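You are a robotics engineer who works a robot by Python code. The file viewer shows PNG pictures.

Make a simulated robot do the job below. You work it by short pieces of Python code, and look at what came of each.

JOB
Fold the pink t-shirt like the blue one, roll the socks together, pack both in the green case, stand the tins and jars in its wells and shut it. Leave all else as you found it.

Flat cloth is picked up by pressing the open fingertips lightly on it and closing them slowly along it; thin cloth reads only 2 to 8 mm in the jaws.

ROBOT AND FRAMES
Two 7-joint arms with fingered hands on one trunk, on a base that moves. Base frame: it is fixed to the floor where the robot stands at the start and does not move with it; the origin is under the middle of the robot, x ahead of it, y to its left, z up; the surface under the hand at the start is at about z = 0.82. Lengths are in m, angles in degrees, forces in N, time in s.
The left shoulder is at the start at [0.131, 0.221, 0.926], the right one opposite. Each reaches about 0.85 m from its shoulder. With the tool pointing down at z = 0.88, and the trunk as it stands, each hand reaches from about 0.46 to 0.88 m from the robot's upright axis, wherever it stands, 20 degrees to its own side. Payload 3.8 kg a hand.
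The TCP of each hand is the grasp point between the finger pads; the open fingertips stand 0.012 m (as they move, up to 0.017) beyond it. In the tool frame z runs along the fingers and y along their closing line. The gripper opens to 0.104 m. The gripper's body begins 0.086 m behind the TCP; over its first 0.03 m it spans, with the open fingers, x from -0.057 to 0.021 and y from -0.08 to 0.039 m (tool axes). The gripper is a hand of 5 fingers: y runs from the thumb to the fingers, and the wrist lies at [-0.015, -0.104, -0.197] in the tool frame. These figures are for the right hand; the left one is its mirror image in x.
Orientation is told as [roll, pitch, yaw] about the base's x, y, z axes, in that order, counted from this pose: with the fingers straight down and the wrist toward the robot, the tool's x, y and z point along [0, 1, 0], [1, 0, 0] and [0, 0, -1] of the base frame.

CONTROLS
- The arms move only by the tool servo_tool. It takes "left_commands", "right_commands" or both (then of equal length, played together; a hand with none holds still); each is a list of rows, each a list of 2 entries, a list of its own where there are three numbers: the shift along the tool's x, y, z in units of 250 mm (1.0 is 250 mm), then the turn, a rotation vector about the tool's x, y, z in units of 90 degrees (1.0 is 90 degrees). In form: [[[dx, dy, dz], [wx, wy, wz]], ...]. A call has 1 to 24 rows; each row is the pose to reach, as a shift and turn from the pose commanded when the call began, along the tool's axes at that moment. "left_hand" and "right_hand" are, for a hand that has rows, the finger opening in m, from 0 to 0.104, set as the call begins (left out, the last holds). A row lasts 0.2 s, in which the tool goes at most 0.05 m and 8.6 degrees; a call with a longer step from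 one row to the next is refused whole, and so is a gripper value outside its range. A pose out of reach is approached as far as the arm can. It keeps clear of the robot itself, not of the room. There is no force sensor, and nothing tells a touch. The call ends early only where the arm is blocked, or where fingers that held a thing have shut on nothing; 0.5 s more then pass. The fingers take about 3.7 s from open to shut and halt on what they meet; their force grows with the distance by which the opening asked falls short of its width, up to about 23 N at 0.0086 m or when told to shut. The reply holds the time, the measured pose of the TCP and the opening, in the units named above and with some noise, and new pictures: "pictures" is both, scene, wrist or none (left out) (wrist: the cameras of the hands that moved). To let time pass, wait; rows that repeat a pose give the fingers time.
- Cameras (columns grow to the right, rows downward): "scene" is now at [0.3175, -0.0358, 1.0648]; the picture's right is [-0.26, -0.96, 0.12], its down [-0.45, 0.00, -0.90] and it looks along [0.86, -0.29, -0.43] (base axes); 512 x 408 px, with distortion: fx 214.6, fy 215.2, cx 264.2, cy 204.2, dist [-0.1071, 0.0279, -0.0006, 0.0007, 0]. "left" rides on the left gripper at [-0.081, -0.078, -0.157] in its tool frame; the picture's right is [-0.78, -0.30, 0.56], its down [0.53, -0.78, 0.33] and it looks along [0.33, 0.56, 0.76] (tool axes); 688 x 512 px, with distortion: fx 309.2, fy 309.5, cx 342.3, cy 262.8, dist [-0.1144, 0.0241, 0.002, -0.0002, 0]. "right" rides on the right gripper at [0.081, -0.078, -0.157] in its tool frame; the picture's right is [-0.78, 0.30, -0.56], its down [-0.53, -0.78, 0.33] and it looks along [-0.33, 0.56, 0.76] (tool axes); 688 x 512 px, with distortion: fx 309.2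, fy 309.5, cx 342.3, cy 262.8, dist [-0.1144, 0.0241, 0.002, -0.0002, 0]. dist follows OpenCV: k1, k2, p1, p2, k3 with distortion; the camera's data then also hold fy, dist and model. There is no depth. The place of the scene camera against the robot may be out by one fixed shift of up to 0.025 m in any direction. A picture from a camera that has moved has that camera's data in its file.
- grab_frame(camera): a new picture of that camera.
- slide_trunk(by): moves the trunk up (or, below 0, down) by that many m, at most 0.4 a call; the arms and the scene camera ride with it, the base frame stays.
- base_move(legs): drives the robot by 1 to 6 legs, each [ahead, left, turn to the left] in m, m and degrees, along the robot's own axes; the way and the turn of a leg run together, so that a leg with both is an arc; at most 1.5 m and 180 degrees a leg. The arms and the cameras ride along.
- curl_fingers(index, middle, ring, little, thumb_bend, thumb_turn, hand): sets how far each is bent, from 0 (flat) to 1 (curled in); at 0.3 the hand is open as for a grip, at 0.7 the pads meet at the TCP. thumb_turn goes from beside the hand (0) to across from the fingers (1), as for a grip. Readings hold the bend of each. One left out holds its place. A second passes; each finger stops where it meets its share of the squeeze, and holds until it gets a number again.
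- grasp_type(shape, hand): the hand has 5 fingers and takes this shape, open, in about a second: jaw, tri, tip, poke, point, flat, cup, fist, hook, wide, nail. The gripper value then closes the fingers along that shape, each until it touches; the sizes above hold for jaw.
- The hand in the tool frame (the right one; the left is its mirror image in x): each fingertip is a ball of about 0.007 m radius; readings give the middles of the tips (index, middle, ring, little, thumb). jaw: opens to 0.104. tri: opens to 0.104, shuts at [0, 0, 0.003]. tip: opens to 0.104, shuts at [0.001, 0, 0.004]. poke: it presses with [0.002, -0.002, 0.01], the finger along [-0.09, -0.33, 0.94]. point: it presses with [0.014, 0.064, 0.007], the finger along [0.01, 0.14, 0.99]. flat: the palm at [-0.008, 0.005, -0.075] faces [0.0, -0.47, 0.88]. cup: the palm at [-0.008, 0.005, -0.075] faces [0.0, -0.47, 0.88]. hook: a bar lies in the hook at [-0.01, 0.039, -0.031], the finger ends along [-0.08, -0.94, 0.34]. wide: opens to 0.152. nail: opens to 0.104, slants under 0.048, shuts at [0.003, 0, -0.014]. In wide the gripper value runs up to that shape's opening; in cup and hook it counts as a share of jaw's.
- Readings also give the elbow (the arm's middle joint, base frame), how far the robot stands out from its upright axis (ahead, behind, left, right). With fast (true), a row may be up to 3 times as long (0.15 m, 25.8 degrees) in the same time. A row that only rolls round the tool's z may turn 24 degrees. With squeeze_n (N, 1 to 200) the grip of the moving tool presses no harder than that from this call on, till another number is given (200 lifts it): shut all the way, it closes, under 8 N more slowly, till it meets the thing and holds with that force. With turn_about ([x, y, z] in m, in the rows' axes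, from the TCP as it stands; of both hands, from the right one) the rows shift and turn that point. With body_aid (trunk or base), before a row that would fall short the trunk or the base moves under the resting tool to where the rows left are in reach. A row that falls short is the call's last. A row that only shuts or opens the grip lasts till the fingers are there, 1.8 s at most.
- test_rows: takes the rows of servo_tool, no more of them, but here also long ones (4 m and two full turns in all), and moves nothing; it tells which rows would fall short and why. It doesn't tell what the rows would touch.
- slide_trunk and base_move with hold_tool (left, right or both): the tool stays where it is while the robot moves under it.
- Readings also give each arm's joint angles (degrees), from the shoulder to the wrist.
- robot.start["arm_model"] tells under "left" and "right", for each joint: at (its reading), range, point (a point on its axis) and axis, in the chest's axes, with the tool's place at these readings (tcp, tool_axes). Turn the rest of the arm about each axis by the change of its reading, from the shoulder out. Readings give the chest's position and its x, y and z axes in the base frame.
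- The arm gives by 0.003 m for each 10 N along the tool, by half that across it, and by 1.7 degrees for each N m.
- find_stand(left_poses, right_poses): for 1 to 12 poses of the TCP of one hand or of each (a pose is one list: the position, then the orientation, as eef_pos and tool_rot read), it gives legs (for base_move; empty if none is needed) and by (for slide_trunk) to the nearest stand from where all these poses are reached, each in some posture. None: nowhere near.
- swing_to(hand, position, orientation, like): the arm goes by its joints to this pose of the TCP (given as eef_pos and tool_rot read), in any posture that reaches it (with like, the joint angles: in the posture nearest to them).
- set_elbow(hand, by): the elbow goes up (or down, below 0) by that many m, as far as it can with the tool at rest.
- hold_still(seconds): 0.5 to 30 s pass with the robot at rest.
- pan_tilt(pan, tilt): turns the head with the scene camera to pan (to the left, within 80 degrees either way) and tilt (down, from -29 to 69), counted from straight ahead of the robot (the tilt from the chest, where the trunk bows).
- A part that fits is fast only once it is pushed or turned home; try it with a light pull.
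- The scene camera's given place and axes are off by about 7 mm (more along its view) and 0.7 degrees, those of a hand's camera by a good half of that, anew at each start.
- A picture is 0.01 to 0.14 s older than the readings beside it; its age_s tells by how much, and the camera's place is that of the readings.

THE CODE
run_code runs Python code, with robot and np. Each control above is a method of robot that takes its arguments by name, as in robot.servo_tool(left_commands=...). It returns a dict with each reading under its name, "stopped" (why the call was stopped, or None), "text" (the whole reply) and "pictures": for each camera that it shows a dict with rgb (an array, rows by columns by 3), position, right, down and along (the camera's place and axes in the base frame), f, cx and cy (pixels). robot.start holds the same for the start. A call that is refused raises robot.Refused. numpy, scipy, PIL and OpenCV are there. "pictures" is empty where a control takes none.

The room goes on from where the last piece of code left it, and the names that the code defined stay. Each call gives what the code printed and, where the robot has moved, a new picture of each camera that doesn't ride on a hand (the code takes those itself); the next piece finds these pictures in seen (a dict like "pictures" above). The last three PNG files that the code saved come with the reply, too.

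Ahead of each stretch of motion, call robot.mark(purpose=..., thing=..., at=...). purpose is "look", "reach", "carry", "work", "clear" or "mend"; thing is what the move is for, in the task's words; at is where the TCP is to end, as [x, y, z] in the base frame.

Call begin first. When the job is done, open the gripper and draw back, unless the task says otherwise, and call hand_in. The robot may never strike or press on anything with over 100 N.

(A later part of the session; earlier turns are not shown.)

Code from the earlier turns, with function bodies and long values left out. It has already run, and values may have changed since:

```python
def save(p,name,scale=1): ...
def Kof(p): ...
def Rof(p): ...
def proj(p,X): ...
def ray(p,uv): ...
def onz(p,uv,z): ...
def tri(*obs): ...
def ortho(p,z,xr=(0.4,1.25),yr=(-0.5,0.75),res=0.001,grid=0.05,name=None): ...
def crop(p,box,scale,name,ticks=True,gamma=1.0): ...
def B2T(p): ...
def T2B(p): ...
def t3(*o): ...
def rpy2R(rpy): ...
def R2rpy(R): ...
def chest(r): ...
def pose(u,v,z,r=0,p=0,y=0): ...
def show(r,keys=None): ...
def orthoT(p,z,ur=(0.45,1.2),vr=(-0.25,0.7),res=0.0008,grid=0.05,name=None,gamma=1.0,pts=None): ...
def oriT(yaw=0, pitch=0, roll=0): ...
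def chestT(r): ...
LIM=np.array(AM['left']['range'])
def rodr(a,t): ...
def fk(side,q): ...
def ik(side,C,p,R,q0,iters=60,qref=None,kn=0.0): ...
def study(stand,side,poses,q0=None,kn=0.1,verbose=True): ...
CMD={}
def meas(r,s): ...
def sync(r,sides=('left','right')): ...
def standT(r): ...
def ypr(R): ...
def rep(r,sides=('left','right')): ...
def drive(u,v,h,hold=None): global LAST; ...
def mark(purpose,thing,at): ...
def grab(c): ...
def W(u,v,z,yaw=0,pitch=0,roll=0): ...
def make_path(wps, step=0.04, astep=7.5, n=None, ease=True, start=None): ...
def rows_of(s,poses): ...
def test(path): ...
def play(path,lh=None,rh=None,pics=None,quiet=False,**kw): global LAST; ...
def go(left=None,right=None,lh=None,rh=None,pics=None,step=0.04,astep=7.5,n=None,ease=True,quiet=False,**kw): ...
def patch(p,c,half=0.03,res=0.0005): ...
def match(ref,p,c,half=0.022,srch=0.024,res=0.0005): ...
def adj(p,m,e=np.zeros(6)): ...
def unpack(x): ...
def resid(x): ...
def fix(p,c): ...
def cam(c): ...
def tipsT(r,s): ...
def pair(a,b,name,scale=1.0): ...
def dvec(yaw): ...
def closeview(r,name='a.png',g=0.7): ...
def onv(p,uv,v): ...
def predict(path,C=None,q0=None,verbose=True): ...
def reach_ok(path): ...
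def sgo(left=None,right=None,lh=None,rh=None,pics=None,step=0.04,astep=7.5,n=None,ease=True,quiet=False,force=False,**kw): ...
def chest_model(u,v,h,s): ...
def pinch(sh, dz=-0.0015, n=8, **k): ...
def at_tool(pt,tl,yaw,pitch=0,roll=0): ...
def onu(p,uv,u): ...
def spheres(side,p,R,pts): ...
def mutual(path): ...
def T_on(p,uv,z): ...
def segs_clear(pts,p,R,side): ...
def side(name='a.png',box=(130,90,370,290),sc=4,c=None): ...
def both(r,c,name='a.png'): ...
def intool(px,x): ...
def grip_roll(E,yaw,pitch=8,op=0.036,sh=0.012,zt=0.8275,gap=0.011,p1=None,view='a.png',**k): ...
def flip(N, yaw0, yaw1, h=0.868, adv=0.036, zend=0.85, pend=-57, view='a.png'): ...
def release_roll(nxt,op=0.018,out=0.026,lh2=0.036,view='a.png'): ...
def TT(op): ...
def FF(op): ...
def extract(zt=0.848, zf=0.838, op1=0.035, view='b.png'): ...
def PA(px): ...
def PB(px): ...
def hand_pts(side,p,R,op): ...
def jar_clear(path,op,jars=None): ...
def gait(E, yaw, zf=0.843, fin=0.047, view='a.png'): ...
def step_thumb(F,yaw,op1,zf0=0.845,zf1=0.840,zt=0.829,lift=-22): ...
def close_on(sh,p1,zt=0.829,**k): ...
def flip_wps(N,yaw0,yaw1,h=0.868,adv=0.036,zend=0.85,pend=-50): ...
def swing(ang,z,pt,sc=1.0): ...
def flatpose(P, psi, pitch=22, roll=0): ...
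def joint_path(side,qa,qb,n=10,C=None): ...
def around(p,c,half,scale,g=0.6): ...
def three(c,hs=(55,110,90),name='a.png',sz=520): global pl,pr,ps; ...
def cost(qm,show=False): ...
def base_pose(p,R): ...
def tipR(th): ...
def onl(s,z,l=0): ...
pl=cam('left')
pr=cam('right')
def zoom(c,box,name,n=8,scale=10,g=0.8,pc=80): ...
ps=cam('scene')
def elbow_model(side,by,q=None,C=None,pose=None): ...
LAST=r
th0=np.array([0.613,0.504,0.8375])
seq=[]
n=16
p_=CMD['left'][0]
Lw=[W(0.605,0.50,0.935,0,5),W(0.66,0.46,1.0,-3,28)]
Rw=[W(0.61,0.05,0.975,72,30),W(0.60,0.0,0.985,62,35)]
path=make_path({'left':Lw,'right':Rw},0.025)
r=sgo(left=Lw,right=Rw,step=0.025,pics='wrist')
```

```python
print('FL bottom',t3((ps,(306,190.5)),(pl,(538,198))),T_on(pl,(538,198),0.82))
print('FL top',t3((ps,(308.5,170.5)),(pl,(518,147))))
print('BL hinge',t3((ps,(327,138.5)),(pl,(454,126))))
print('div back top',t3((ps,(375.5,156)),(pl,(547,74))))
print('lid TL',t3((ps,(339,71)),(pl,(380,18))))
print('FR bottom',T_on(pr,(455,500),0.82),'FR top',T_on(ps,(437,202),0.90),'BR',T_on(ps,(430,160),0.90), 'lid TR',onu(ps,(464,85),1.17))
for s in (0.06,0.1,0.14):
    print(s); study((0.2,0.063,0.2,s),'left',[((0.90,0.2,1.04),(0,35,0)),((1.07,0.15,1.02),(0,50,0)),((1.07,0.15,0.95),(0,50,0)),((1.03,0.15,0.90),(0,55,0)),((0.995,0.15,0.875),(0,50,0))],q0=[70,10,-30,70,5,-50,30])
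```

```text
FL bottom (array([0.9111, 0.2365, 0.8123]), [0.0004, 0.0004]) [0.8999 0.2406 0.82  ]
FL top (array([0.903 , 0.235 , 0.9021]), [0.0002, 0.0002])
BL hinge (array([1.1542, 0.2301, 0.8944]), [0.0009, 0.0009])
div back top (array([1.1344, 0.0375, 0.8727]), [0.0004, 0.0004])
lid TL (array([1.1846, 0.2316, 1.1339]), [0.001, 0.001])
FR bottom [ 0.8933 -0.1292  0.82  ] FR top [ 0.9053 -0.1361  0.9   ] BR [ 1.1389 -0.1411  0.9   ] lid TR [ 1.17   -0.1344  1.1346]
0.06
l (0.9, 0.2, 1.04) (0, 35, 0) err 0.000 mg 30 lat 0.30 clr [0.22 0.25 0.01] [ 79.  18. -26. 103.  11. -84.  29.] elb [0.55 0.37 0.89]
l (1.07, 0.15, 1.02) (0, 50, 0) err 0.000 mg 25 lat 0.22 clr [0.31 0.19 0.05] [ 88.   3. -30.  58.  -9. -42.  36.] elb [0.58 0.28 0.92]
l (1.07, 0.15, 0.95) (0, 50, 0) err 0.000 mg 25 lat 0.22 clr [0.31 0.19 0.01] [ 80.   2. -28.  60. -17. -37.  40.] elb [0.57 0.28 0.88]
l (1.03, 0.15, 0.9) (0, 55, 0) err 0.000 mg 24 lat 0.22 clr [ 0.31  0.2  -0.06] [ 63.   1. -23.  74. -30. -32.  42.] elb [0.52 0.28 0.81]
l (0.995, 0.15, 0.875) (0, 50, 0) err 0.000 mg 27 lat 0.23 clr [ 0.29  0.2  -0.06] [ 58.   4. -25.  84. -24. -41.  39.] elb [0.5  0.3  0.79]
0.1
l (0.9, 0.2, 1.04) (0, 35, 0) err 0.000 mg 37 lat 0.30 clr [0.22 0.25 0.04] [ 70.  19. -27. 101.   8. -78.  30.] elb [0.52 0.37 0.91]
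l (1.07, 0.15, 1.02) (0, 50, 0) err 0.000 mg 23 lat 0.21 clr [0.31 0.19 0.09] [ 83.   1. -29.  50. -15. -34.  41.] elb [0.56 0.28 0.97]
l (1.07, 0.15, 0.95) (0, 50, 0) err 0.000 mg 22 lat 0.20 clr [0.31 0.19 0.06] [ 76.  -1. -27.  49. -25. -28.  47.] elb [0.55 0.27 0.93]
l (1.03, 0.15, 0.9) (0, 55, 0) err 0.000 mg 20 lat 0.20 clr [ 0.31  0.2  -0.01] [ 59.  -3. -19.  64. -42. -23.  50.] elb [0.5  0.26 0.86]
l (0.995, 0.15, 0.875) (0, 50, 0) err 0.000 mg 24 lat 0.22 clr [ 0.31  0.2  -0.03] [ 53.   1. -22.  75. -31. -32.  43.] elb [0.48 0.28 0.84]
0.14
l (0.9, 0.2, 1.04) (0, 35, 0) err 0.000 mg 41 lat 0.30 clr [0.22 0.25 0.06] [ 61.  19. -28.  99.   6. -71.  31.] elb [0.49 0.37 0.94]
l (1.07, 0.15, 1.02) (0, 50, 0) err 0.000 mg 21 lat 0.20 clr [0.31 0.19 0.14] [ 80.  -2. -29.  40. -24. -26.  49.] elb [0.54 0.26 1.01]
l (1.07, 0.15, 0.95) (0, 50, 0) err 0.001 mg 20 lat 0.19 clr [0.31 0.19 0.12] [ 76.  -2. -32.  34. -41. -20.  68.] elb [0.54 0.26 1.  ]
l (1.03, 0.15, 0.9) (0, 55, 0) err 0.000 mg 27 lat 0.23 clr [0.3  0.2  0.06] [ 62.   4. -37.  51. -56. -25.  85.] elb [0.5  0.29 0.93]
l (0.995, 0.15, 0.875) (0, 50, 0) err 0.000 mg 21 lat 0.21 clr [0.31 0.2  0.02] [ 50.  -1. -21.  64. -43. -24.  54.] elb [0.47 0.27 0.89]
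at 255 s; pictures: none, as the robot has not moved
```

```python
JARS={'TEA1':(0.687,0.133,0.027,0.892),'JAM1':(0.648,0.222,0.02,0.881),'JAM2':(0.81,0.165,0.02,0.881),'JAM3':(0.935,0.36,0.02,0.881),'JAM4':(0.945,0.455,0.02,0.881),'TEA2':(0.885,0.54,0.027,0.892),'TEA3':(1.005,0.58,0.027,0.892)}
BOX={'front':((0.899,-0.137,0.82),(0.906,0.237,0.902)),'left':((0.899,0.231,0.82),(1.14,0.237,0.902)),'right':((0.899,-0.137,0.82),(1.14,-0.131,0.902)),
     'lid':((1.134,-0.137,0.82),(1.19,0.237,0.95)),'lid2':((1.143,-0.137,0.95),(1.19,0.237,1.14)),'div':((0.906,0.034,0.82),(1.134,0.04,0.874)),'counter':((0.675,-2,0.97),(1.3,-0.152,1.055)),'wall':((-1,0.645,0),(2,2,3)),'table':((0.478,-0.14,0.785),(1.2,0.66,0.82))}
def arm_pts(side,p,R,op,pts):
    c,rr=hand_pts(side,p,R,op); c=list(c); rr=list(rr); nh=len(c)
    for a_,b_,rad in [(pts[1],pts[3],0.055),(pts[3],pts[5],0.04)]:
        for t in np.linspace(0,1,12): c.append(a_+(b_-a_)*t); rr.append(rad)
    return np.array(c),np.array(rr),nh
def clear_all(path,op,C=None,q0=None,skip=(),lim=0.06,verbose=True):
    C=C or chestT(LAST); out={}; qe={}
    for s,ps_ in path.items():
        q=np.array((q0 or {}).get(s,LAST[s+'_joint angles']),float); we=0; mg=999
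        for i,(p,R) in enumerate(ps_):
            q,e,pts=ik(s,C,p,R,q); we=max(we,e); mg=min(mg,np.minimum(q-LIM[:,0],LIM[:,1]-q).min())
            c,rr,nh=arm_pts(s,p,R,op[s] if isinstance(op,dict) else op,pts)
            D={}
            for n,(u,v,rad,top) in JARS.items(): D[n]=np.hypot(np.maximum(0,np.hypot(c[:,0]-u,c[:,1]-v)-rad),np.maximum(0,c[:,2]-top))-rr
            for n,(lo,hi) in BOX.items(): D[n]=np.linalg.norm(np.maximum(0,np.maximum(np.array(lo)-c,c-np.array(hi))),axis=1)-rr
            for n,dd in D.items():
                if n in skip: continue
                k=s[0]+':'+n; j=int(np.argmin(dd))
                if dd[j]<out.get(k,(lim,))[0]: out[k]=(round(float(dd[j]),3),i,'arm' if j>=nh else 'finger' if j<48 else 'thumb' if j<60 else 'wrist' if j<64 else 'cam')
        qe[s]=q
        if verbose: print(s,len(ps_),'rows err %.3f mg %d'%(we,mg),q.round(0),'elb',pts[3].round(2))
    if verbose: print(out)
    return out,qe
Lc=[W(0.78,0.30,1.045,-5,35),W(0.90,0.18,1.05,0,42)]
Rc=[W(0.63,-0.03,1.0,48,22),W(0.64,-0.06,1.01,35,10)]
path=make_path({'left':Lc,'right':Rc},0.04); o,qe=clear_all(path,0.01); print(mutual(path).min())
Ll=[W(1.04,0.155,1.035,0,55),W(1.09,0.155,0.97,0,58),W(1.09,0.155,0.935,0,56),W(1.06,0.155,0.905,0,42),W(1.02,0.155,0.872,0,26)]
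for s in (0.08,0.1,0.12):
    C1=chest_model(0.2,0.063,0.2,s); q={k:v for k,v in qe.items()}
    for ss in np.linspace(0.23,s,6):
        for k,pose in (('left',Lc[-1]),('right',Rc[-1])): q[k],e,pts=ik(k,chest_model(0.2,0.063,0.2,ss),*pose,q[k])
    print(s,'right',q['right'].round(0),e); clear_all({'right':[Rc[-1]]},0.03,C1,q)
    clear_all(make_path({'left':Ll},0.025,start={'left':Lc[-1]}),0.01,C1,q)
```

```text
left 11 rows err 0.000 mg 14 [ 38.   2. -17.  93. -13. -48.  22.] elb [0.42 0.29 0.97]
right 11 rows err 0.000 mg 9 [ 32.  49. -24. 133.  53. -75.  18.] elb [ 0.35 -0.37  1.03]
{'r:counter': (0.055, 10, 'finger')}
0.12
0.08 right [  72.   42.  -17.  135.   72. -104.   29.] 4.070997951600849e-05
right 1 rows err 0.000 mg 9 [  72.   42.  -17.  135.   72. -104.   29.] elb [ 0.49 -0.35  0.92]
{}
left 16 rows err 0.000 mg 13 [ 72.  -5. -15.  61.  -7. -55.  19.] elb [0.54 0.25 0.89]
{'l:JAM1': (-0.006, 12, 'arm'), 'l:table': (-0.019, 0, 'arm'), 'l:TEA1': (0.02, 10, 'arm'), 'l:lid2': (0.035, 9, 'finger'), 'l:lid': (0.026, 10, 'finger'), 'l:JAM2': (0.028, 11, 'arm'), 'l:front': (0.019, 11, 'wrist'), 'l:left': (0.025, 14, 'finger')}
0.1 right [  65.   43.  -17.  136.   69. -100.   27.] 2.3535700572740324e-05
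right 1 rows err 0.000 mg 8 [  65.   43.  -17.  136.   69. -100.   27.] elb [ 0.47 -0.35  0.93]
{}
left 16 rows err 0.000 mg 10 [ 70.  -7. -11.  56. -11. -50.  17.] elb [0.53 0.24 0.91]
{'l:JAM1': (0.014, 13, 'arm'), 'l:table': (-0.006, 0, 'arm'), 'l:TEA1': (0.029, 11, 'arm'), 'l:lid2': (0.035, 9, 'finger'), 'l:lid': (0.026, 10, 'finger'), 'l:JAM2': (0.036, 11, 'arm'), 'l:front': (0.019, 11, 'wrist'), 'l:left': (0.025, 14, 'finger')}
0.12 right [ 59.  45. -18. 136.  67. -96.  25.] 1.3538073911344996e-05
right 1 rows err 0.000 mg 7 [ 59.  45. -18. 136.  67. -96.  25.] elb [ 0.44 -0.36  0.95]
{}
left 16 rows err 0.000 mg 7 [ 69. -15.   4.  50. -21. -44.   9.] elb [0.52 0.21 0.94]
{'l:table': (0.008, 0, 'arm'), 'l:JAM1': (0.039, 13, 'arm'), 'l:lid2': (0.035, 9, 'finger'), 'l:lid': (0.026, 10, 'finger'), 'l:front': (0.019, 11, 'wrist'), 'l:left': (0.025, 14, 'finger'), 'l:TEA1': (0.041, 12, 'arm'), 'l:JAM2': (0.043, 11, 'arm')}
at 255 s; pictures: none, as the robot has not moved
```

```python
Lc=[W(0.80,0.28,1.045,-5,36),W(0.98,0.152,1.045,0,52)]
path=make_path({'left':Lc,'right':Rc},0.035); o,qe=clear_all(path,0.01); print(mutual(path).min())
mark('carry','pink t-shirt',Lc[-1][0])
r=sgo(left=Lc,right=Rc,step=0.035,quiet=True)
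r=robot.slide_trunk(by=-0.105,hold_tool='both'); LAST=r; sync(r); rep(r)
r=robot.pan_tilt(pan=5,tilt=15); LAST=r
three((0.99,0.15,0.95),hs=(60,200,100))
```

```text
left 15 rows err 0.000 mg 14 [ 47.  -9.  -9.  66. -33. -23.  30.] elb [0.45 0.24 1.  ]
right 15 rows err 0.000 mg 9 [ 32.  49. -23. 133.  52. -75.  18.] elb [ 0.35 -0.37  1.03]
{'r:counter': (0.055, 14, 'finger')}
0.12
t 261.9 stopped None stand [0.2   0.063 0.2  ] trunk [-0.168, 0.289]
  left p [0.9798 0.1525 1.046 ] ypr [ 0.  52.2  0.3] dev [0. 0. 0.] gap 0.0 q [65.5, 10.5, -32.2, 82.7, -15.0, -47.7, 42.1] elb [0.52 0.32 0.93]
  right p [ 0.6398 -0.0591  1.011 ] ypr [35.2 10.  -0.4] dev [0. 0. 0.] gap 0.034 q [57.3, 44.9, -18.3, 136.6, 65.3, -95.0, 25.1] elb [ 0.44 -0.36  0.95]
at 263 s; pictures: scene, a.png
```

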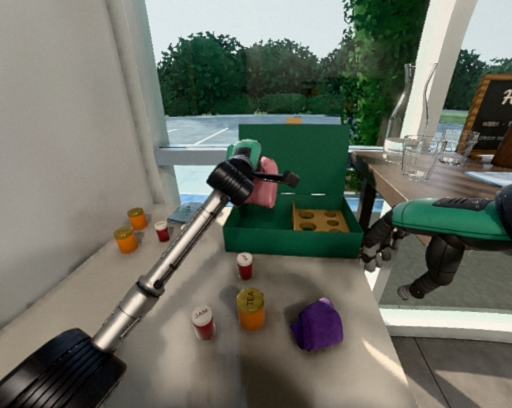

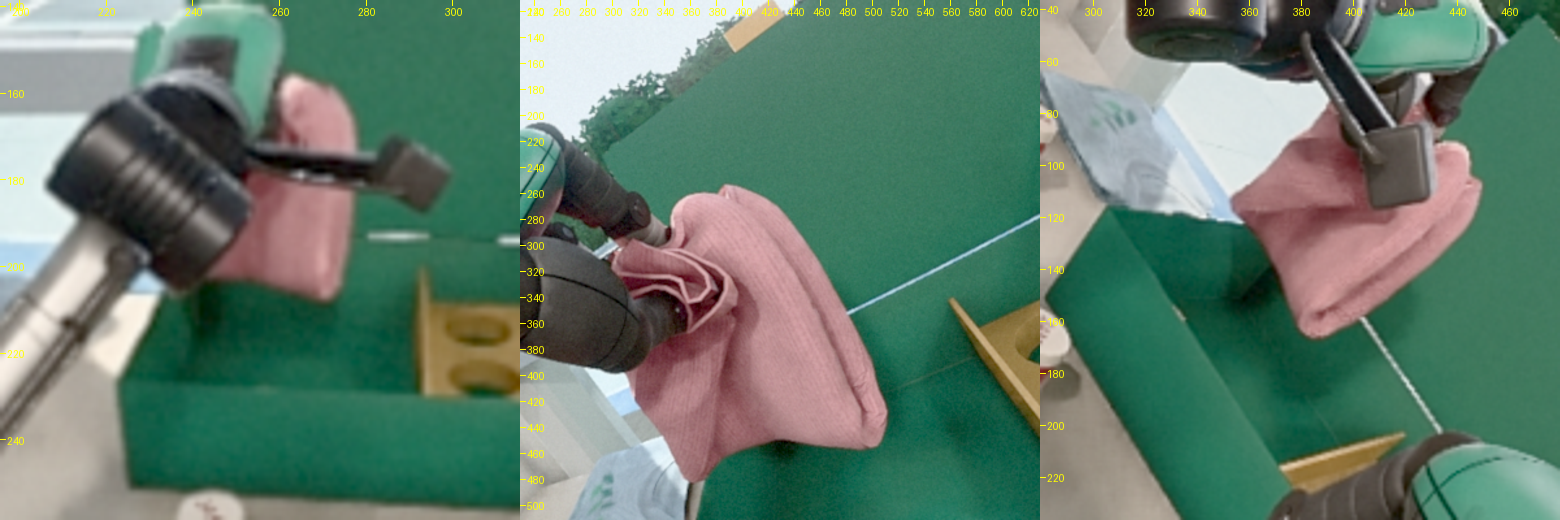

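```python
print('bottom right',t3((ps,(272,206)),(pl,(500,448)),(pr,(385,164))))
print('bottom left',t3((pl,(364,480)),(pr,(354,117))))
print('top right',t3((ps,(266,157)),(pl,(392,256)),(pr,(447,105))))
print('div back top',t3((ps,(293,200.5)),(pl,(559,341)),(pr,(419,203))))
print('FL top',t3((ps,(223.5,226.5)),(pr,(282,151))),'BL',T_on(pr,(307,116),0.9))
Ll=[W(1.06,0.15,1.02,0,57),W(1.095,0.15,0.97,0,60),W(1.095,0.15,0.937,0,57),W(1.065,0.15,0.905,0,43),W(1.02,0.15,0.872,0,26)]
path=make_path({'left':Ll},0.02); clear_all(path,0.01); print(reach_ok(path))
```

```text
bottom right (array([0.9606, 0.1044, 0.9429]), [0.0021, 0.0056, 0.0042])
bottom left (array([0.9747, 0.2072, 0.9394]), [0.0015, 0.0015])
top right (array([1.0419, 0.1228, 1.057 ]), [0.0038, 0.0065, 0.0048])
div back top (array([1.1187, 0.0389, 0.8842]), [0.0029, 0.0016, 0.0018])
FL top (array([0.8615, 0.2074, 0.8973]), [0.0358, 0.0358]) BL [0.9118 0.2406 0.9   ]
left 16 rows err 0.030 mg 0 [ 94. -12.  15.   2. -42. -26.  29.] elb [0.56 0.23 1.07]
{'l:table': (0.035, 15, 'thumb'), 'l:lid2': (0.03, 9, 'finger'), 'l:lid': (0.021, 9, 'finger'), 'l:front': (0.014, 9, 'wrist'), 'l:JAM2': (0.043, 9, 'wrist'), 'l:left': (0.03, 14, 'finger'), 'l:div': (0.059, 9, 'cam')}
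left hand would fall short: row 9, 10 (row 9: the arm is stretched; short by 0.011 m and 0.0 degrees; another posture of the arm reaches the last pose; with body_aid the robot looks for a place from which the rows are in reach)
left fingertips at the last pose, as now bent (base frame): [[1.007, -0.243, 0.868], [1.012, -0.231, 0.867], [1.014, -0.209, 0.87], [1.016, -0.192, 0.882], [0.991, -0.229, 0.86]]
False
at 263 s; pictures: scene
```

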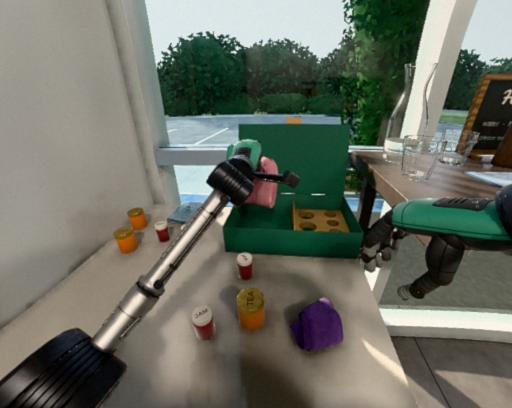

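```python
for nm,X in [('FLb',(0.90,0.237,0.82)),('FLt',(0.90,0.237,0.902)),('div',(1.134,0.0375,0.874)),('FRb',(0.90,-0.135,0.82))]:
    print(nm,[proj(p_,T2B(np.array(X))).round(1).tolist() for p_ in (ps,pl,pr)])
print('br',t3((pl,(500,448)),(pr,(385,166))),t3((ps,(272,207)),(pl,(500,448))))
print('tr',t3((pl,(392,256)),(pr,(448,106))),t3((ps,(262,156)),(pl,(365,263))),t3((pr,(440,91)),(pl,(365,263))))
for p_ in (ps,pl,pr): print(B2T(np.array(p_['position'])).round(3))
print(proj(pr,T2B(CMD['left'][0])), proj(ps,T2B(CMD['left'][0])))
crop(pr,(330,40,480,190),6,'r.png',gamma=0.7)
```

```text
FLb [[223.9, 253.5], [423.0, 793.3], [280.3, 150.5]]
FLt [[220.6, 229.4], [335.1, 658.8], [303.7, 116.2]]
div [[292.5, 201.8], [560.5, 340.3], [419.5, 205.0]]
FRb [[356.9, 258.5], [-10000.0, -10000.0], [393.5, 330.2]]
br (array([0.973 , 0.1077, 0.9325]), [0.0056, 0.0056]) (array([0.951 , 0.105 , 0.9485]), [0.0031, 0.0031])
tr (array([0.9915, 0.1075, 1.0629]), [0.0023, 0.0023]) (array([1.0415, 0.1365, 1.0627]), [0.0009, 0.0009]) (array([0.9437, 0.1122, 1.0738]), [0.0049, 0.0049])
[0.434 0.076 1.218]
[0.81  0.07  1.082]
[ 0.505 -0.055  1.153]
[418.5427  92.272 ] [253.7551 168.2817]
at 263 s; pictures: r.png
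```

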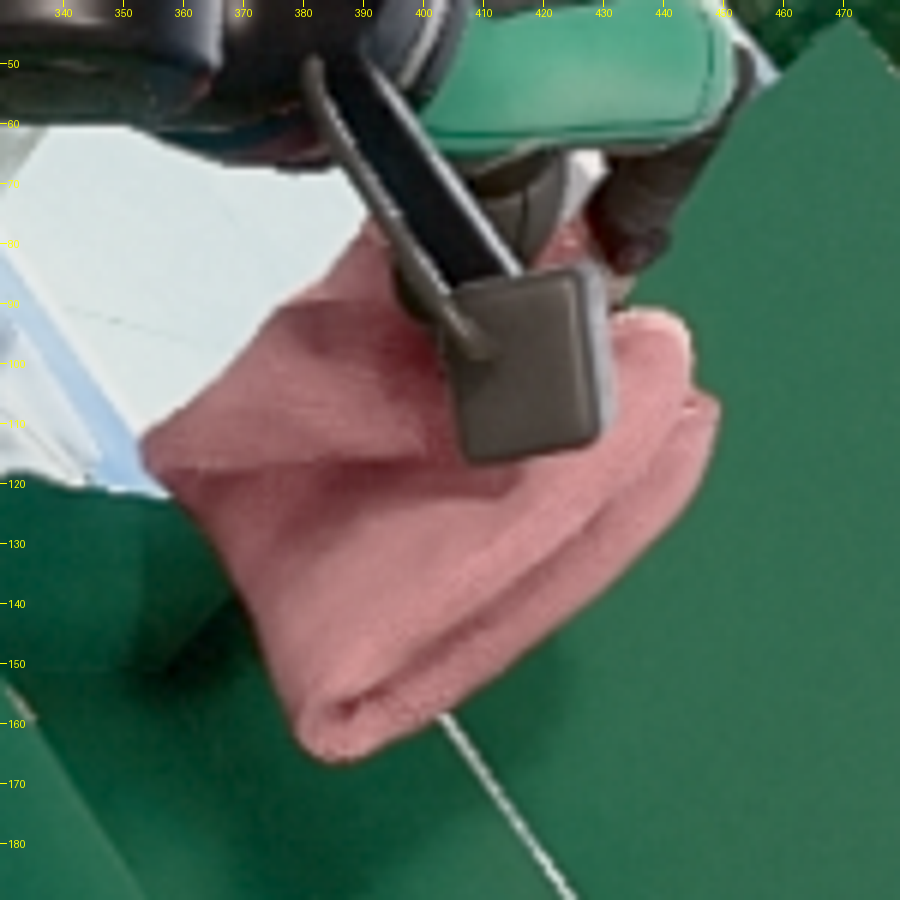

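```python
La=[W(1.05,0.15,1.015,0,57),W(1.078,0.15,0.965,0,60),W(1.076,0.15,0.934,0,57),W(1.04,0.15,0.922,0,49)]
Lb=[W(1.015,0.15,0.903,0,38),W(1.0,0.15,0.876,0,27),W(1.02,0.15,0.866,0,24)]
clear_all(make_path({'left':La+Lb},0.015),0.01)
mark('carry','pink t-shirt',Lb[-1][0])
r=sgo(left=La,step=0.018,pics='wrist')
three((1.04,0.15,0.89),hs=(50,200,80))
```

```text
left 21 rows err 0.000 mg 18 [ 72.  -1. -27.  47.  -1. -46.  28.] elb [0.53 0.27 0.96]
{'l:table': (0.03, 20, 'thumb'), 'l:JAM1': (0.02, 14, 'arm'), 'l:lid2': (0.048, 9, 'finger'), 'l:TEA1': (0.036, 12, 'arm'), 'l:front': (0.014, 11, 'wrist'), 'l:lid': (0.04, 10, 'finger'), 'l:JAM2': (0.032, 11, 'wrist'), 'l:left': (0.03, 20, 'finger'), 'l:div': (0.057, 11, 'cam')}
left 13 rows; err 0.000 mg 18 min clr wall,counter,table [0.27 0.19 0.05] end q [ 64.  -1. -24.  55. -31. -27.  49.] elb [0.51 0.27 0.92]
t 267.1 stopped None stand [0.2   0.063 0.2  ] trunk [-0.168, 0.289]
  left p [1.039  0.1492 0.9216] ypr [ 0.1 49.1 -0.2] dev [-1.  -0.8 -0.4] gap 0.0 q [66.0, 3.7, -32.6, 55.5, -30.0, -28.9, 56.8] elb [0.52 0.29 0.93]
at 268 s; pictures: scene, a.png
```

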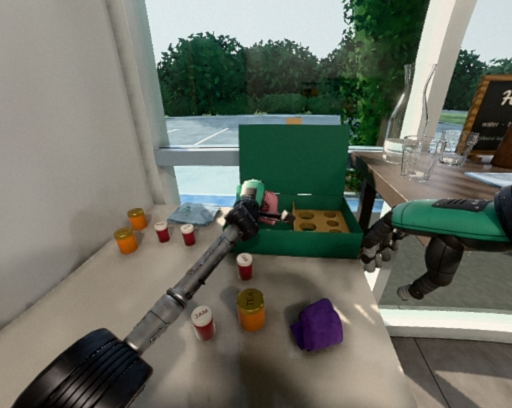

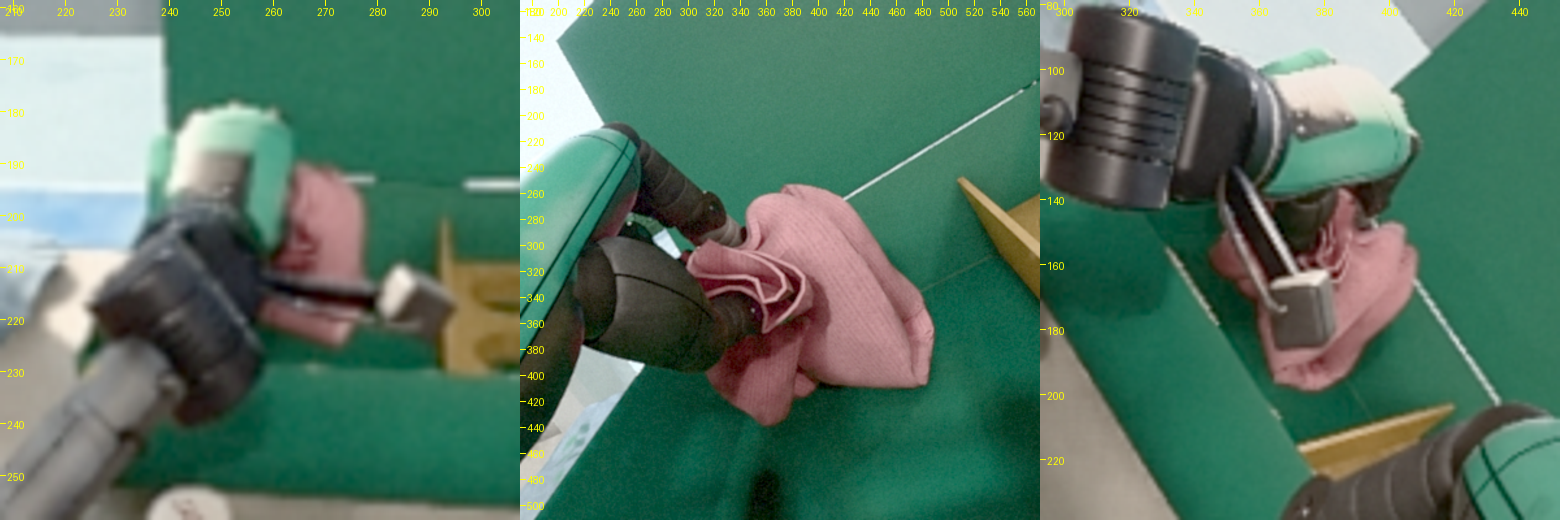

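```python
print('br',T_on(pl,(484,388),0.83),T_on(pr,(373,198),0.83),'bl',T_on(pl,(362,418),0.83))
zoom('right',(335,130,425,210),'r.png',scale=11,pc=95)
zoom('left',(290,220,510,430),'l.png',scale=4,pc=97,n=3)
```

```text
br [1.0522 0.1033 0.83  ] [1.0597 0.0984 0.83  ] bl [1.0778 0.2077 0.83  ]
at 268 s; pictures: r.png, l.png
```

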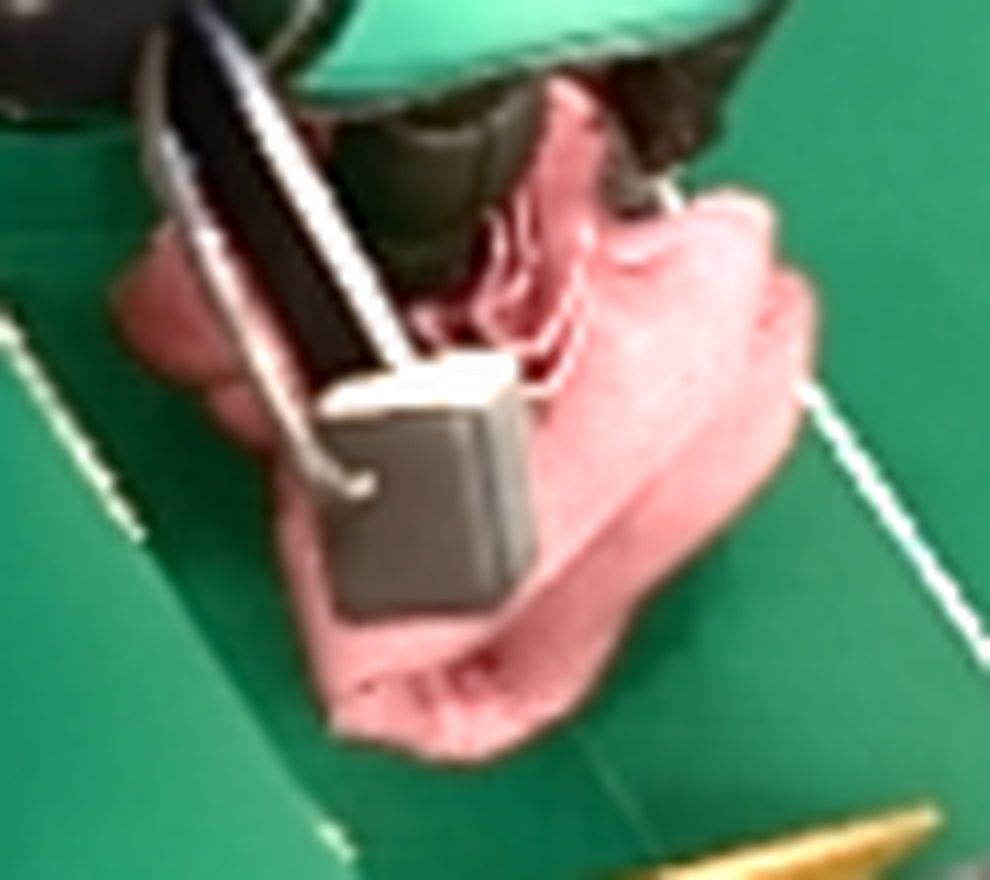

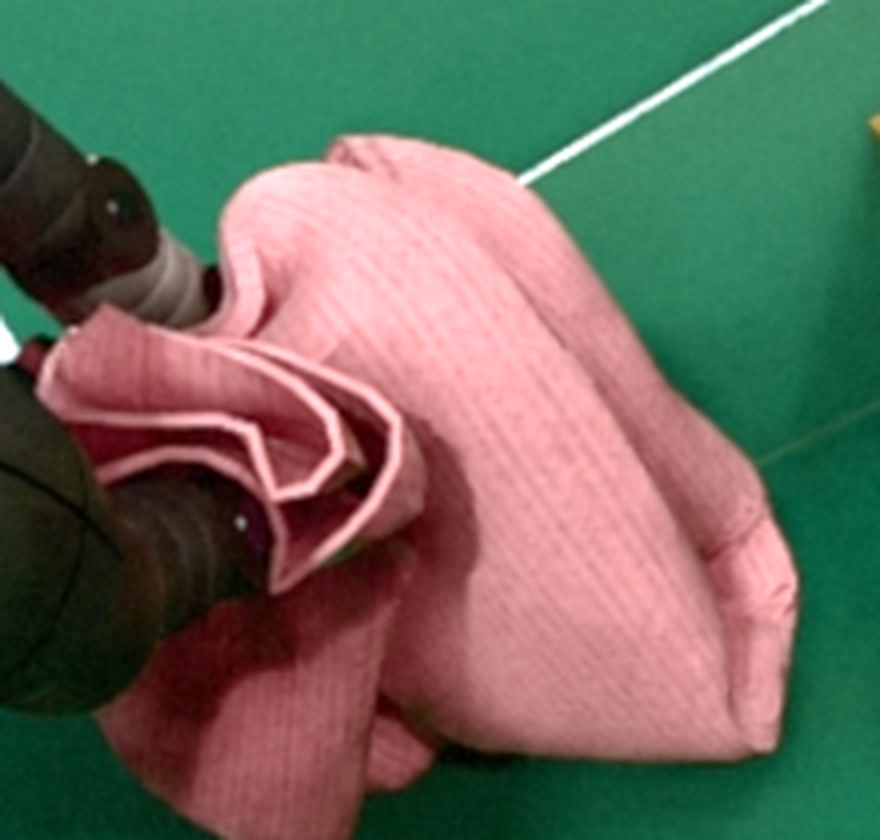

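```python
Lb=[W(1.005,0.15,0.91,0,38),W(0.982,0.15,0.888,0,26),W(0.985,0.15,0.868,0,19),W(1.02,0.15,0.864,0,23)]
o,_=clear_all(make_path({'left':Lb},0.014),0.01)
mark('carry','pink t-shirt',Lb[-1][0])
if o['l:front'][0]>0.004: r=sgo(left=Lb,step=0.014,pics='wrist')
three((1.03,0.15,0.86),hs=(50,200,80))
```

```text
left 11 rows err 0.000 mg 25 [ 75.   2. -35.  45.   5. -46.  32.] elb [0.54 0.28 0.97]
{'l:TEA1': (0.047, 0, 'arm'), 'l:JAM1': (0.027, 0, 'arm'), 'l:JAM2': (0.052, 0, 'wrist'), 'l:front': (0.012, 6, 'thumb'), 'l:left': (0.03, 10, 'finger'), 'l:table': (0.028, 10, 'thumb')}
left 11 rows; err 0.000 mg 25 min clr wall,counter,table [0.28 0.19 0.05] end q [ 75.   2. -35.  45.   5. -46.  32.] elb [0.54 0.28 0.97]
t 270.3 stopped None stand [0.2   0.063 0.2  ] trunk [-0.168, 0.289]
  left p [1.0187 0.1497 0.8631] ypr [-0.4 22.5  0.3] dev [-1.3 -0.3 -0.9] gap 0.0 q [75.3, 2.4, -36.0, 45.2, 5.5, -46.5, 31.7] elb [0.54 0.28 0.97]
at 270 s; pictures: scene, a.png
```

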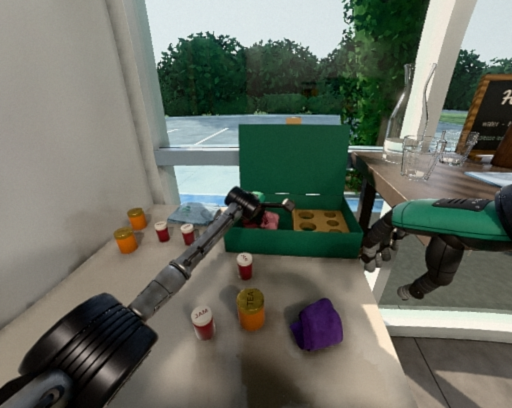

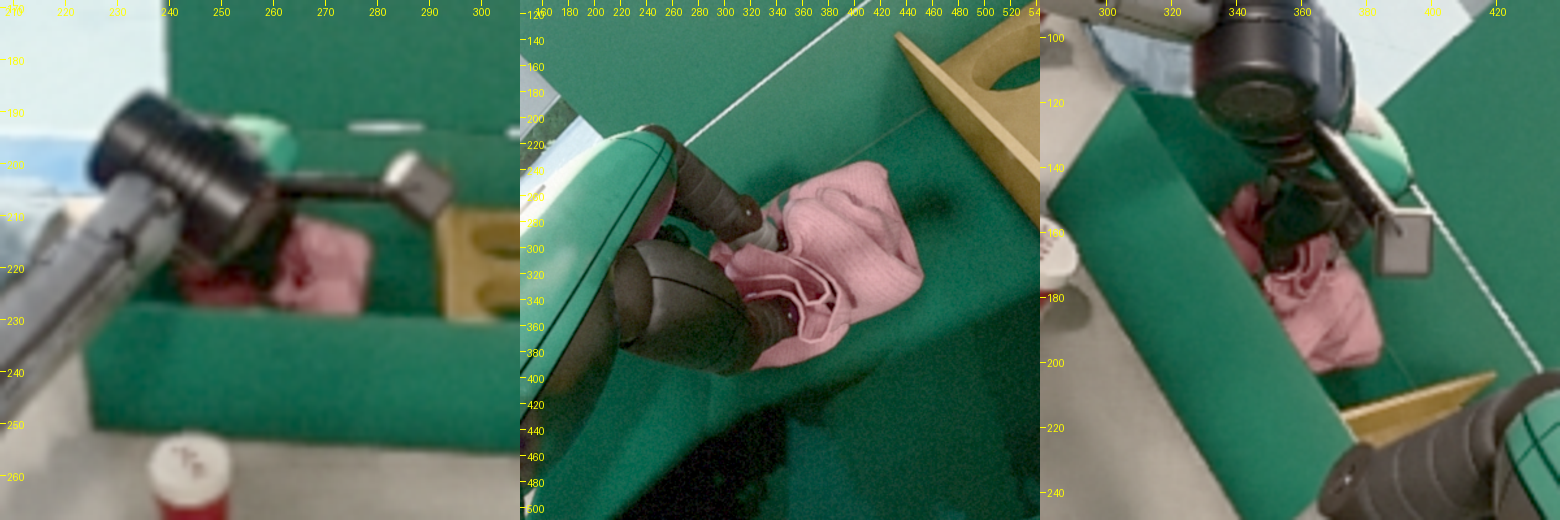

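```python
L0=[W(1.012,0.15,0.868,0,19)]
L1=[W(0.985,0.15,0.878,0,14),W(0.96,0.15,0.90,0,10),W(0.945,0.15,0.94,0,10),W(0.93,0.17,1.0,0,12)]
o,_=clear_all(make_path({'left':L0+L1},0.014),0.046)
mark('clear','pink t-shirt',L1[-1][0])
if o['l:front'][0]>0.003:
    r=sgo(left=L0,lh=0.046,n=7,ease=False,quiet=True)
    r=sgo(left=L1,step=0.018,pics='wrist')
three((1.03,0.15,0.85),hs=(50,150,80))
kc=dict(ur=(0.88,1.16),vr=(-0.02,0.26),res=0.0004,gamma=0.7,grid=0.02)
orthoT(pl,0.85,name='b.png',**kc);
```

```text
left 14 rows err 0.000 mg 24 [ 79.   9. -30.  73.  17. -84.  25.] elb [0.54 0.32 0.99]
{'l:front': (0.009, 5, 'thumb'), 'l:left': (0.03, 0, 'finger'), 'l:table': (0.026, 0, 'thumb')}
left 11 rows; err 0.000 mg 25 min clr wall,counter,table [0.27 0.19 0.09] end q [ 79.   9. -30.  73.  16. -84.  25.] elb [0.54 0.32 0.99]
t 275.0 stopped None stand [0.2   0.063 0.2  ] trunk [-0.168, 0.289]
  left p [0.9294 0.1701 0.9996] ypr [-0.2 11.6  0.1] dev [-0.6  0.1 -0.4] gap 0.0466 q [80.7, 11.8, -34.4, 72.5, 20.6, -83.2, 27.7] elb [0.55 0.33 1.  ]
at 275 s; pictures: scene, a.png, b.png
```

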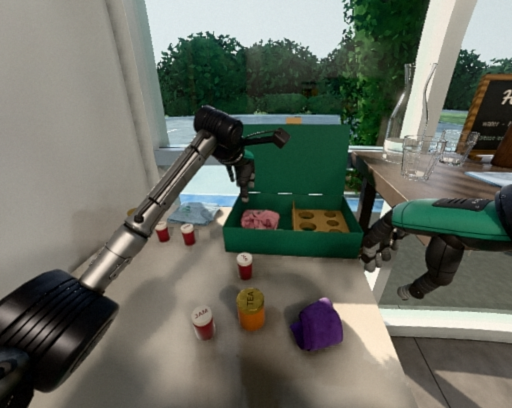

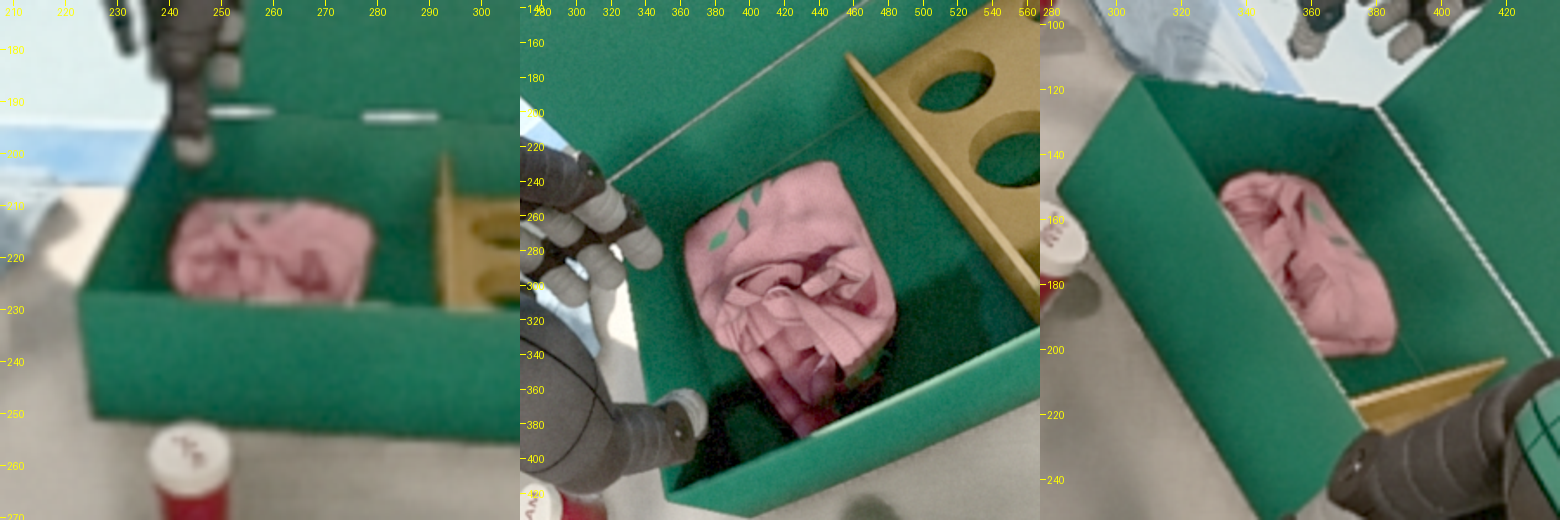

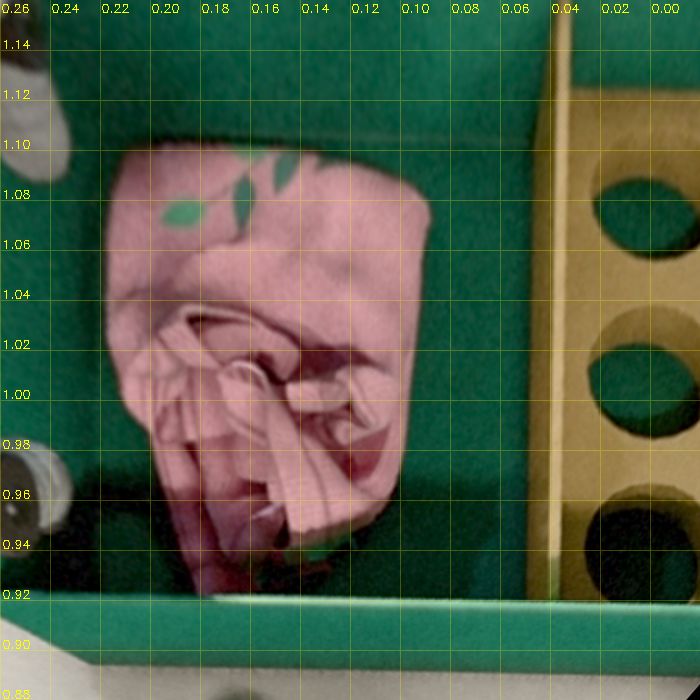

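```python
zoom('left',(350,215,500,395),'l.png',scale=6,pc=99,n=8,g=0.7)
zoom('right',(322,138,395,210),'r.png',scale=11,pc=99,n=8,g=0.7)
zoom('scene',(235,202,285,235),'s.png',scale=16,pc=99,n=8,g=0.8)
```

```text
at 275 s; pictures: l.png, r.png, s.png
```

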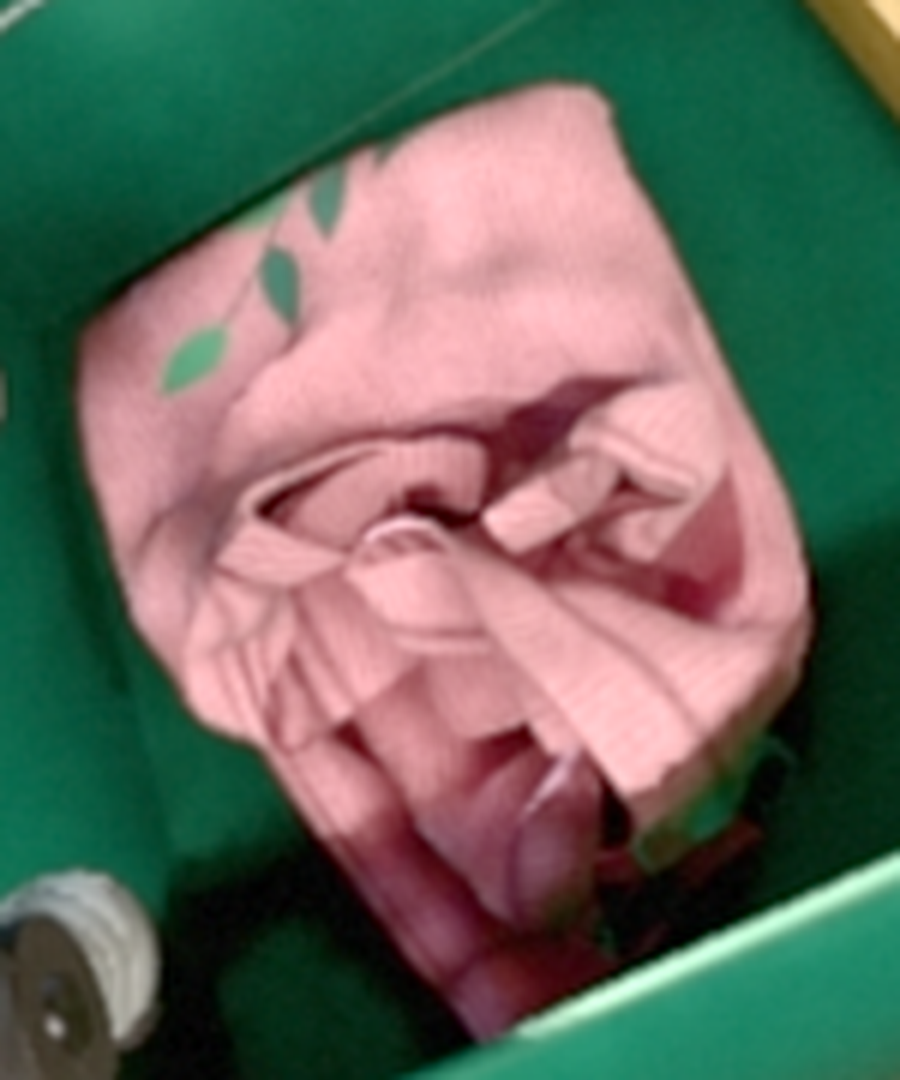

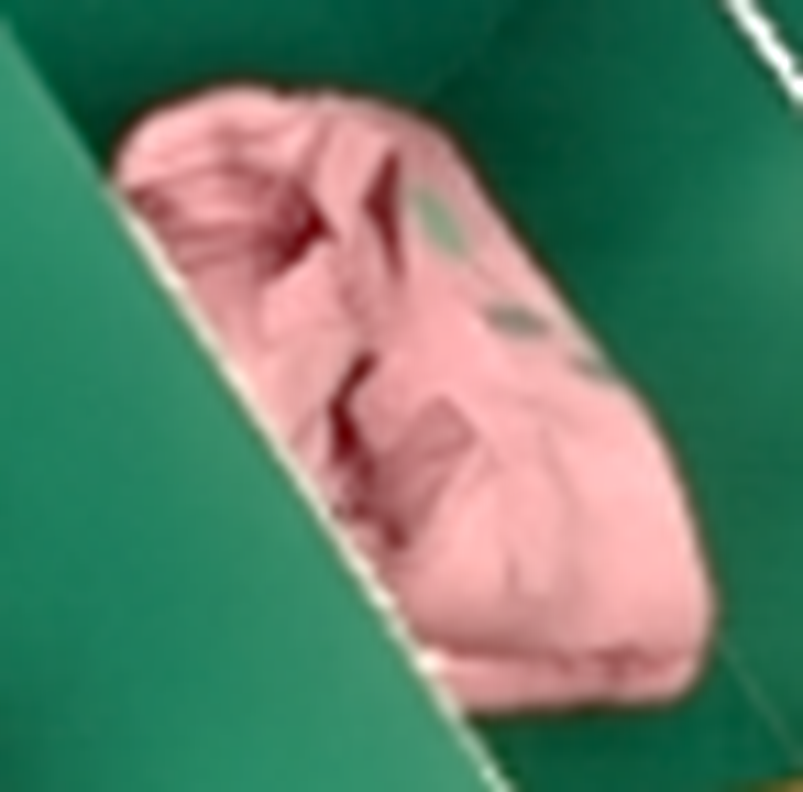

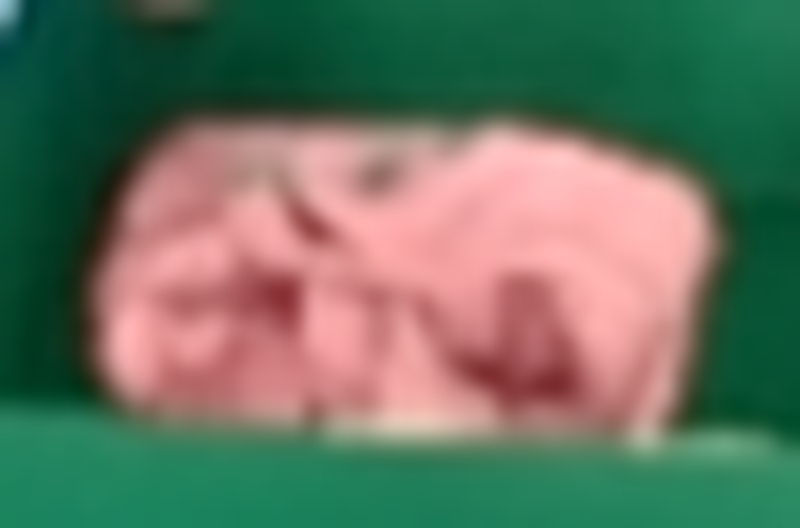

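```python
def zl(x,y): return (350+x/6-0.5,215+y/6-0.5)
def zr(x,y): return (322+x/11-0.5,138+y/11-0.5)
for nm,a_,b_ in [('leaf1',zl(195,360),zr(435,220)),('leaf2',zl(280,285),zr(517,320)),('leaf3',zl(328,195),zr(590,365)),('collar L',zl(255,510),zr(390,155)),('hem tip',zl(400,525),zr(330,235)),('sh R',zl(690,385),zr(480,430)),('fold R corner',zl(600,100),zr(715,620)),('right bend',zl(805,590),zr(420,640))]:
    print(nm,t3((pl,a_),(pr,b_)))
```

```text
leaf1 (array([1.0707, 0.1851, 0.8542]), [0.0001, 0.0001])
leaf2 (array([1.0767, 0.1618, 0.8532]), [0.0006, 0.0006])
leaf3 (array([1.0859, 0.1457, 0.8568]), [0.0016, 0.0016])
collar L (array([1.0053, 0.1721, 0.8886]), [0.0004, 0.0004])
hem tip (array([0.991 , 0.1574, 0.8801]), [0.0054, 0.0054])
sh R (array([0.9759, 0.1067, 0.8933]), [0.0074, 0.0074])
fold R corner (array([1.0693, 0.0886, 0.8562]), [0.0002, 0.0002])
right bend (array([0.9592, 0.0969, 0.8663]), [0.0064, 0.0064])
at 275 s; pictures: none, as the robot has not moved
```

```python
FTL=np.array([0.0112,0.1067,-0.0197])
def hand_pts_flat(side,p,R):
    sg=1 if side=='left' else -1; P_=[];Rr=[]
    def seg(a_,b_,r0,r1,n=4):
        for t in np.linspace(0,1,n): P_.append(np.array(a_)*(1-t)+np.array(b_)*t); Rr.append(r0*(1-t)+r1*t)
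    for tip,mcp in [((-.011,.095,-.023),(-.006,.028,-.072)),((.011,.107,-.02),(.011,.028,-.072)),((.032,.095,-.02),(.028,.028,-.072)),((.054,.074,-.035),(.045,.024,-.076))]:
        tip=np.array(tip); mcp=np.array(mcp); mid=(tip+mcp)/2
        seg(tip,mid,.0075,.009); seg(mid,mcp,.009,.011); seg(mcp,(.015+(mcp[0]-.018)*.6,-.04,-.135),.012,.018)
    seg((-.047,.056,-.049),(-.042,.03,-.06),.0075,.009); seg((-.042,.03,-.06),(-.032,0,-.078),.009,.013); seg((-.032,0,-.078),(-.01,-.035,-.1),.014,.022)
    seg((.015,-.06,-.14),(.015,-.104,-.197),.04,.045); seg((-.081,-.085,-.165),(-.03,-.085,-.165),.028,.012)
    return p+(np.array(P_)*[sg,1,1])@R.T,np.array(Rr)
_hp=hand_pts
def hand_pts(side,p,R,op): return hand_pts_flat(side,p,R) if op=='flat' else _hp(side,p,R,op)
def fl(u,v,z,pitch,yaw=0,roll=0): return at_tool((u,v,z),FTL,yaw,pitch,roll)
A=[fl(1.045,0.148,0.94,-2),fl(1.048,0.146,0.868,-5)]
B=[fl(1.005,0.146,0.865,-15),fl(0.958,0.146,0.857,-29)]
Cc=[fl(0.953,0.148,0.90,-25),fl(0.97,0.17,0.99,-12)]
o,_=clear_all(make_path({'left':A+B+Cc},0.015),'flat')
```

```text
left 25 rows err 0.000 mg 8 [  87.    7.  -32.   64.   29. -105.   26.] elb [0.56 0.3  1.03]
{'l:left': (0.034, 9, 'finger'), 'l:front': (0.012, 16, 'thumb'), 'l:div': (0.048, 10, 'thumb'), 'l:table': (0.028, 15, 'finger')}
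at 275 s; pictures: none, as the robot has not moved
```

```python
mark('mend','pink t-shirt',B[-1][0])
r=robot.grasp_type(shape='flat',hand='left'); LAST=r
r=sgo(left=A,step=0.025,pics='wrist',quiet=True); print(tipsT(r,'left').round(3))
three((1.02,0.15,0.86),hs=(35,150,50),name='b.png')
r=sgo(left=B,step=0.012,pics='wrist'); print(tipsT(r,'left').round(3))
three((1.0,0.15,0.86),hs=(35,150,50))
```

```text
[[1.036 0.122 0.874]
 [1.046 0.145 0.867]
 [1.038 0.168 0.871]
 [1.017 0.189 0.886]
 [0.998 0.094 0.898]]
left 9 rows; err 0.000 mg 14 min clr wall,counter,table [0.31 0.18 0.09] end q [  89.   -2.  -33.   37.   30. -101.   21.] elb [0.56 0.26 1.04]
t 280.8 stopped None stand [0.2   0.063 0.2  ] trunk [-0.168, 0.289]
  left p [0.8546 0.1356 0.8906] ypr [  0.1 -29.    0.1] dev [-0.6  0.8 -0.9] gap 0.0 q [88.9, -1.4, -35.5, 37.8, 32.8, -100.2, 22.3] elb [0.56 0.26 1.04]
[[0.951 0.124 0.867]
 [0.957 0.147 0.857]
 [0.952 0.169 0.864]
 [0.938 0.19  0.886]
 [0.926 0.095 0.905]]
at 281 s; pictures: scene, b.png, a.png
```

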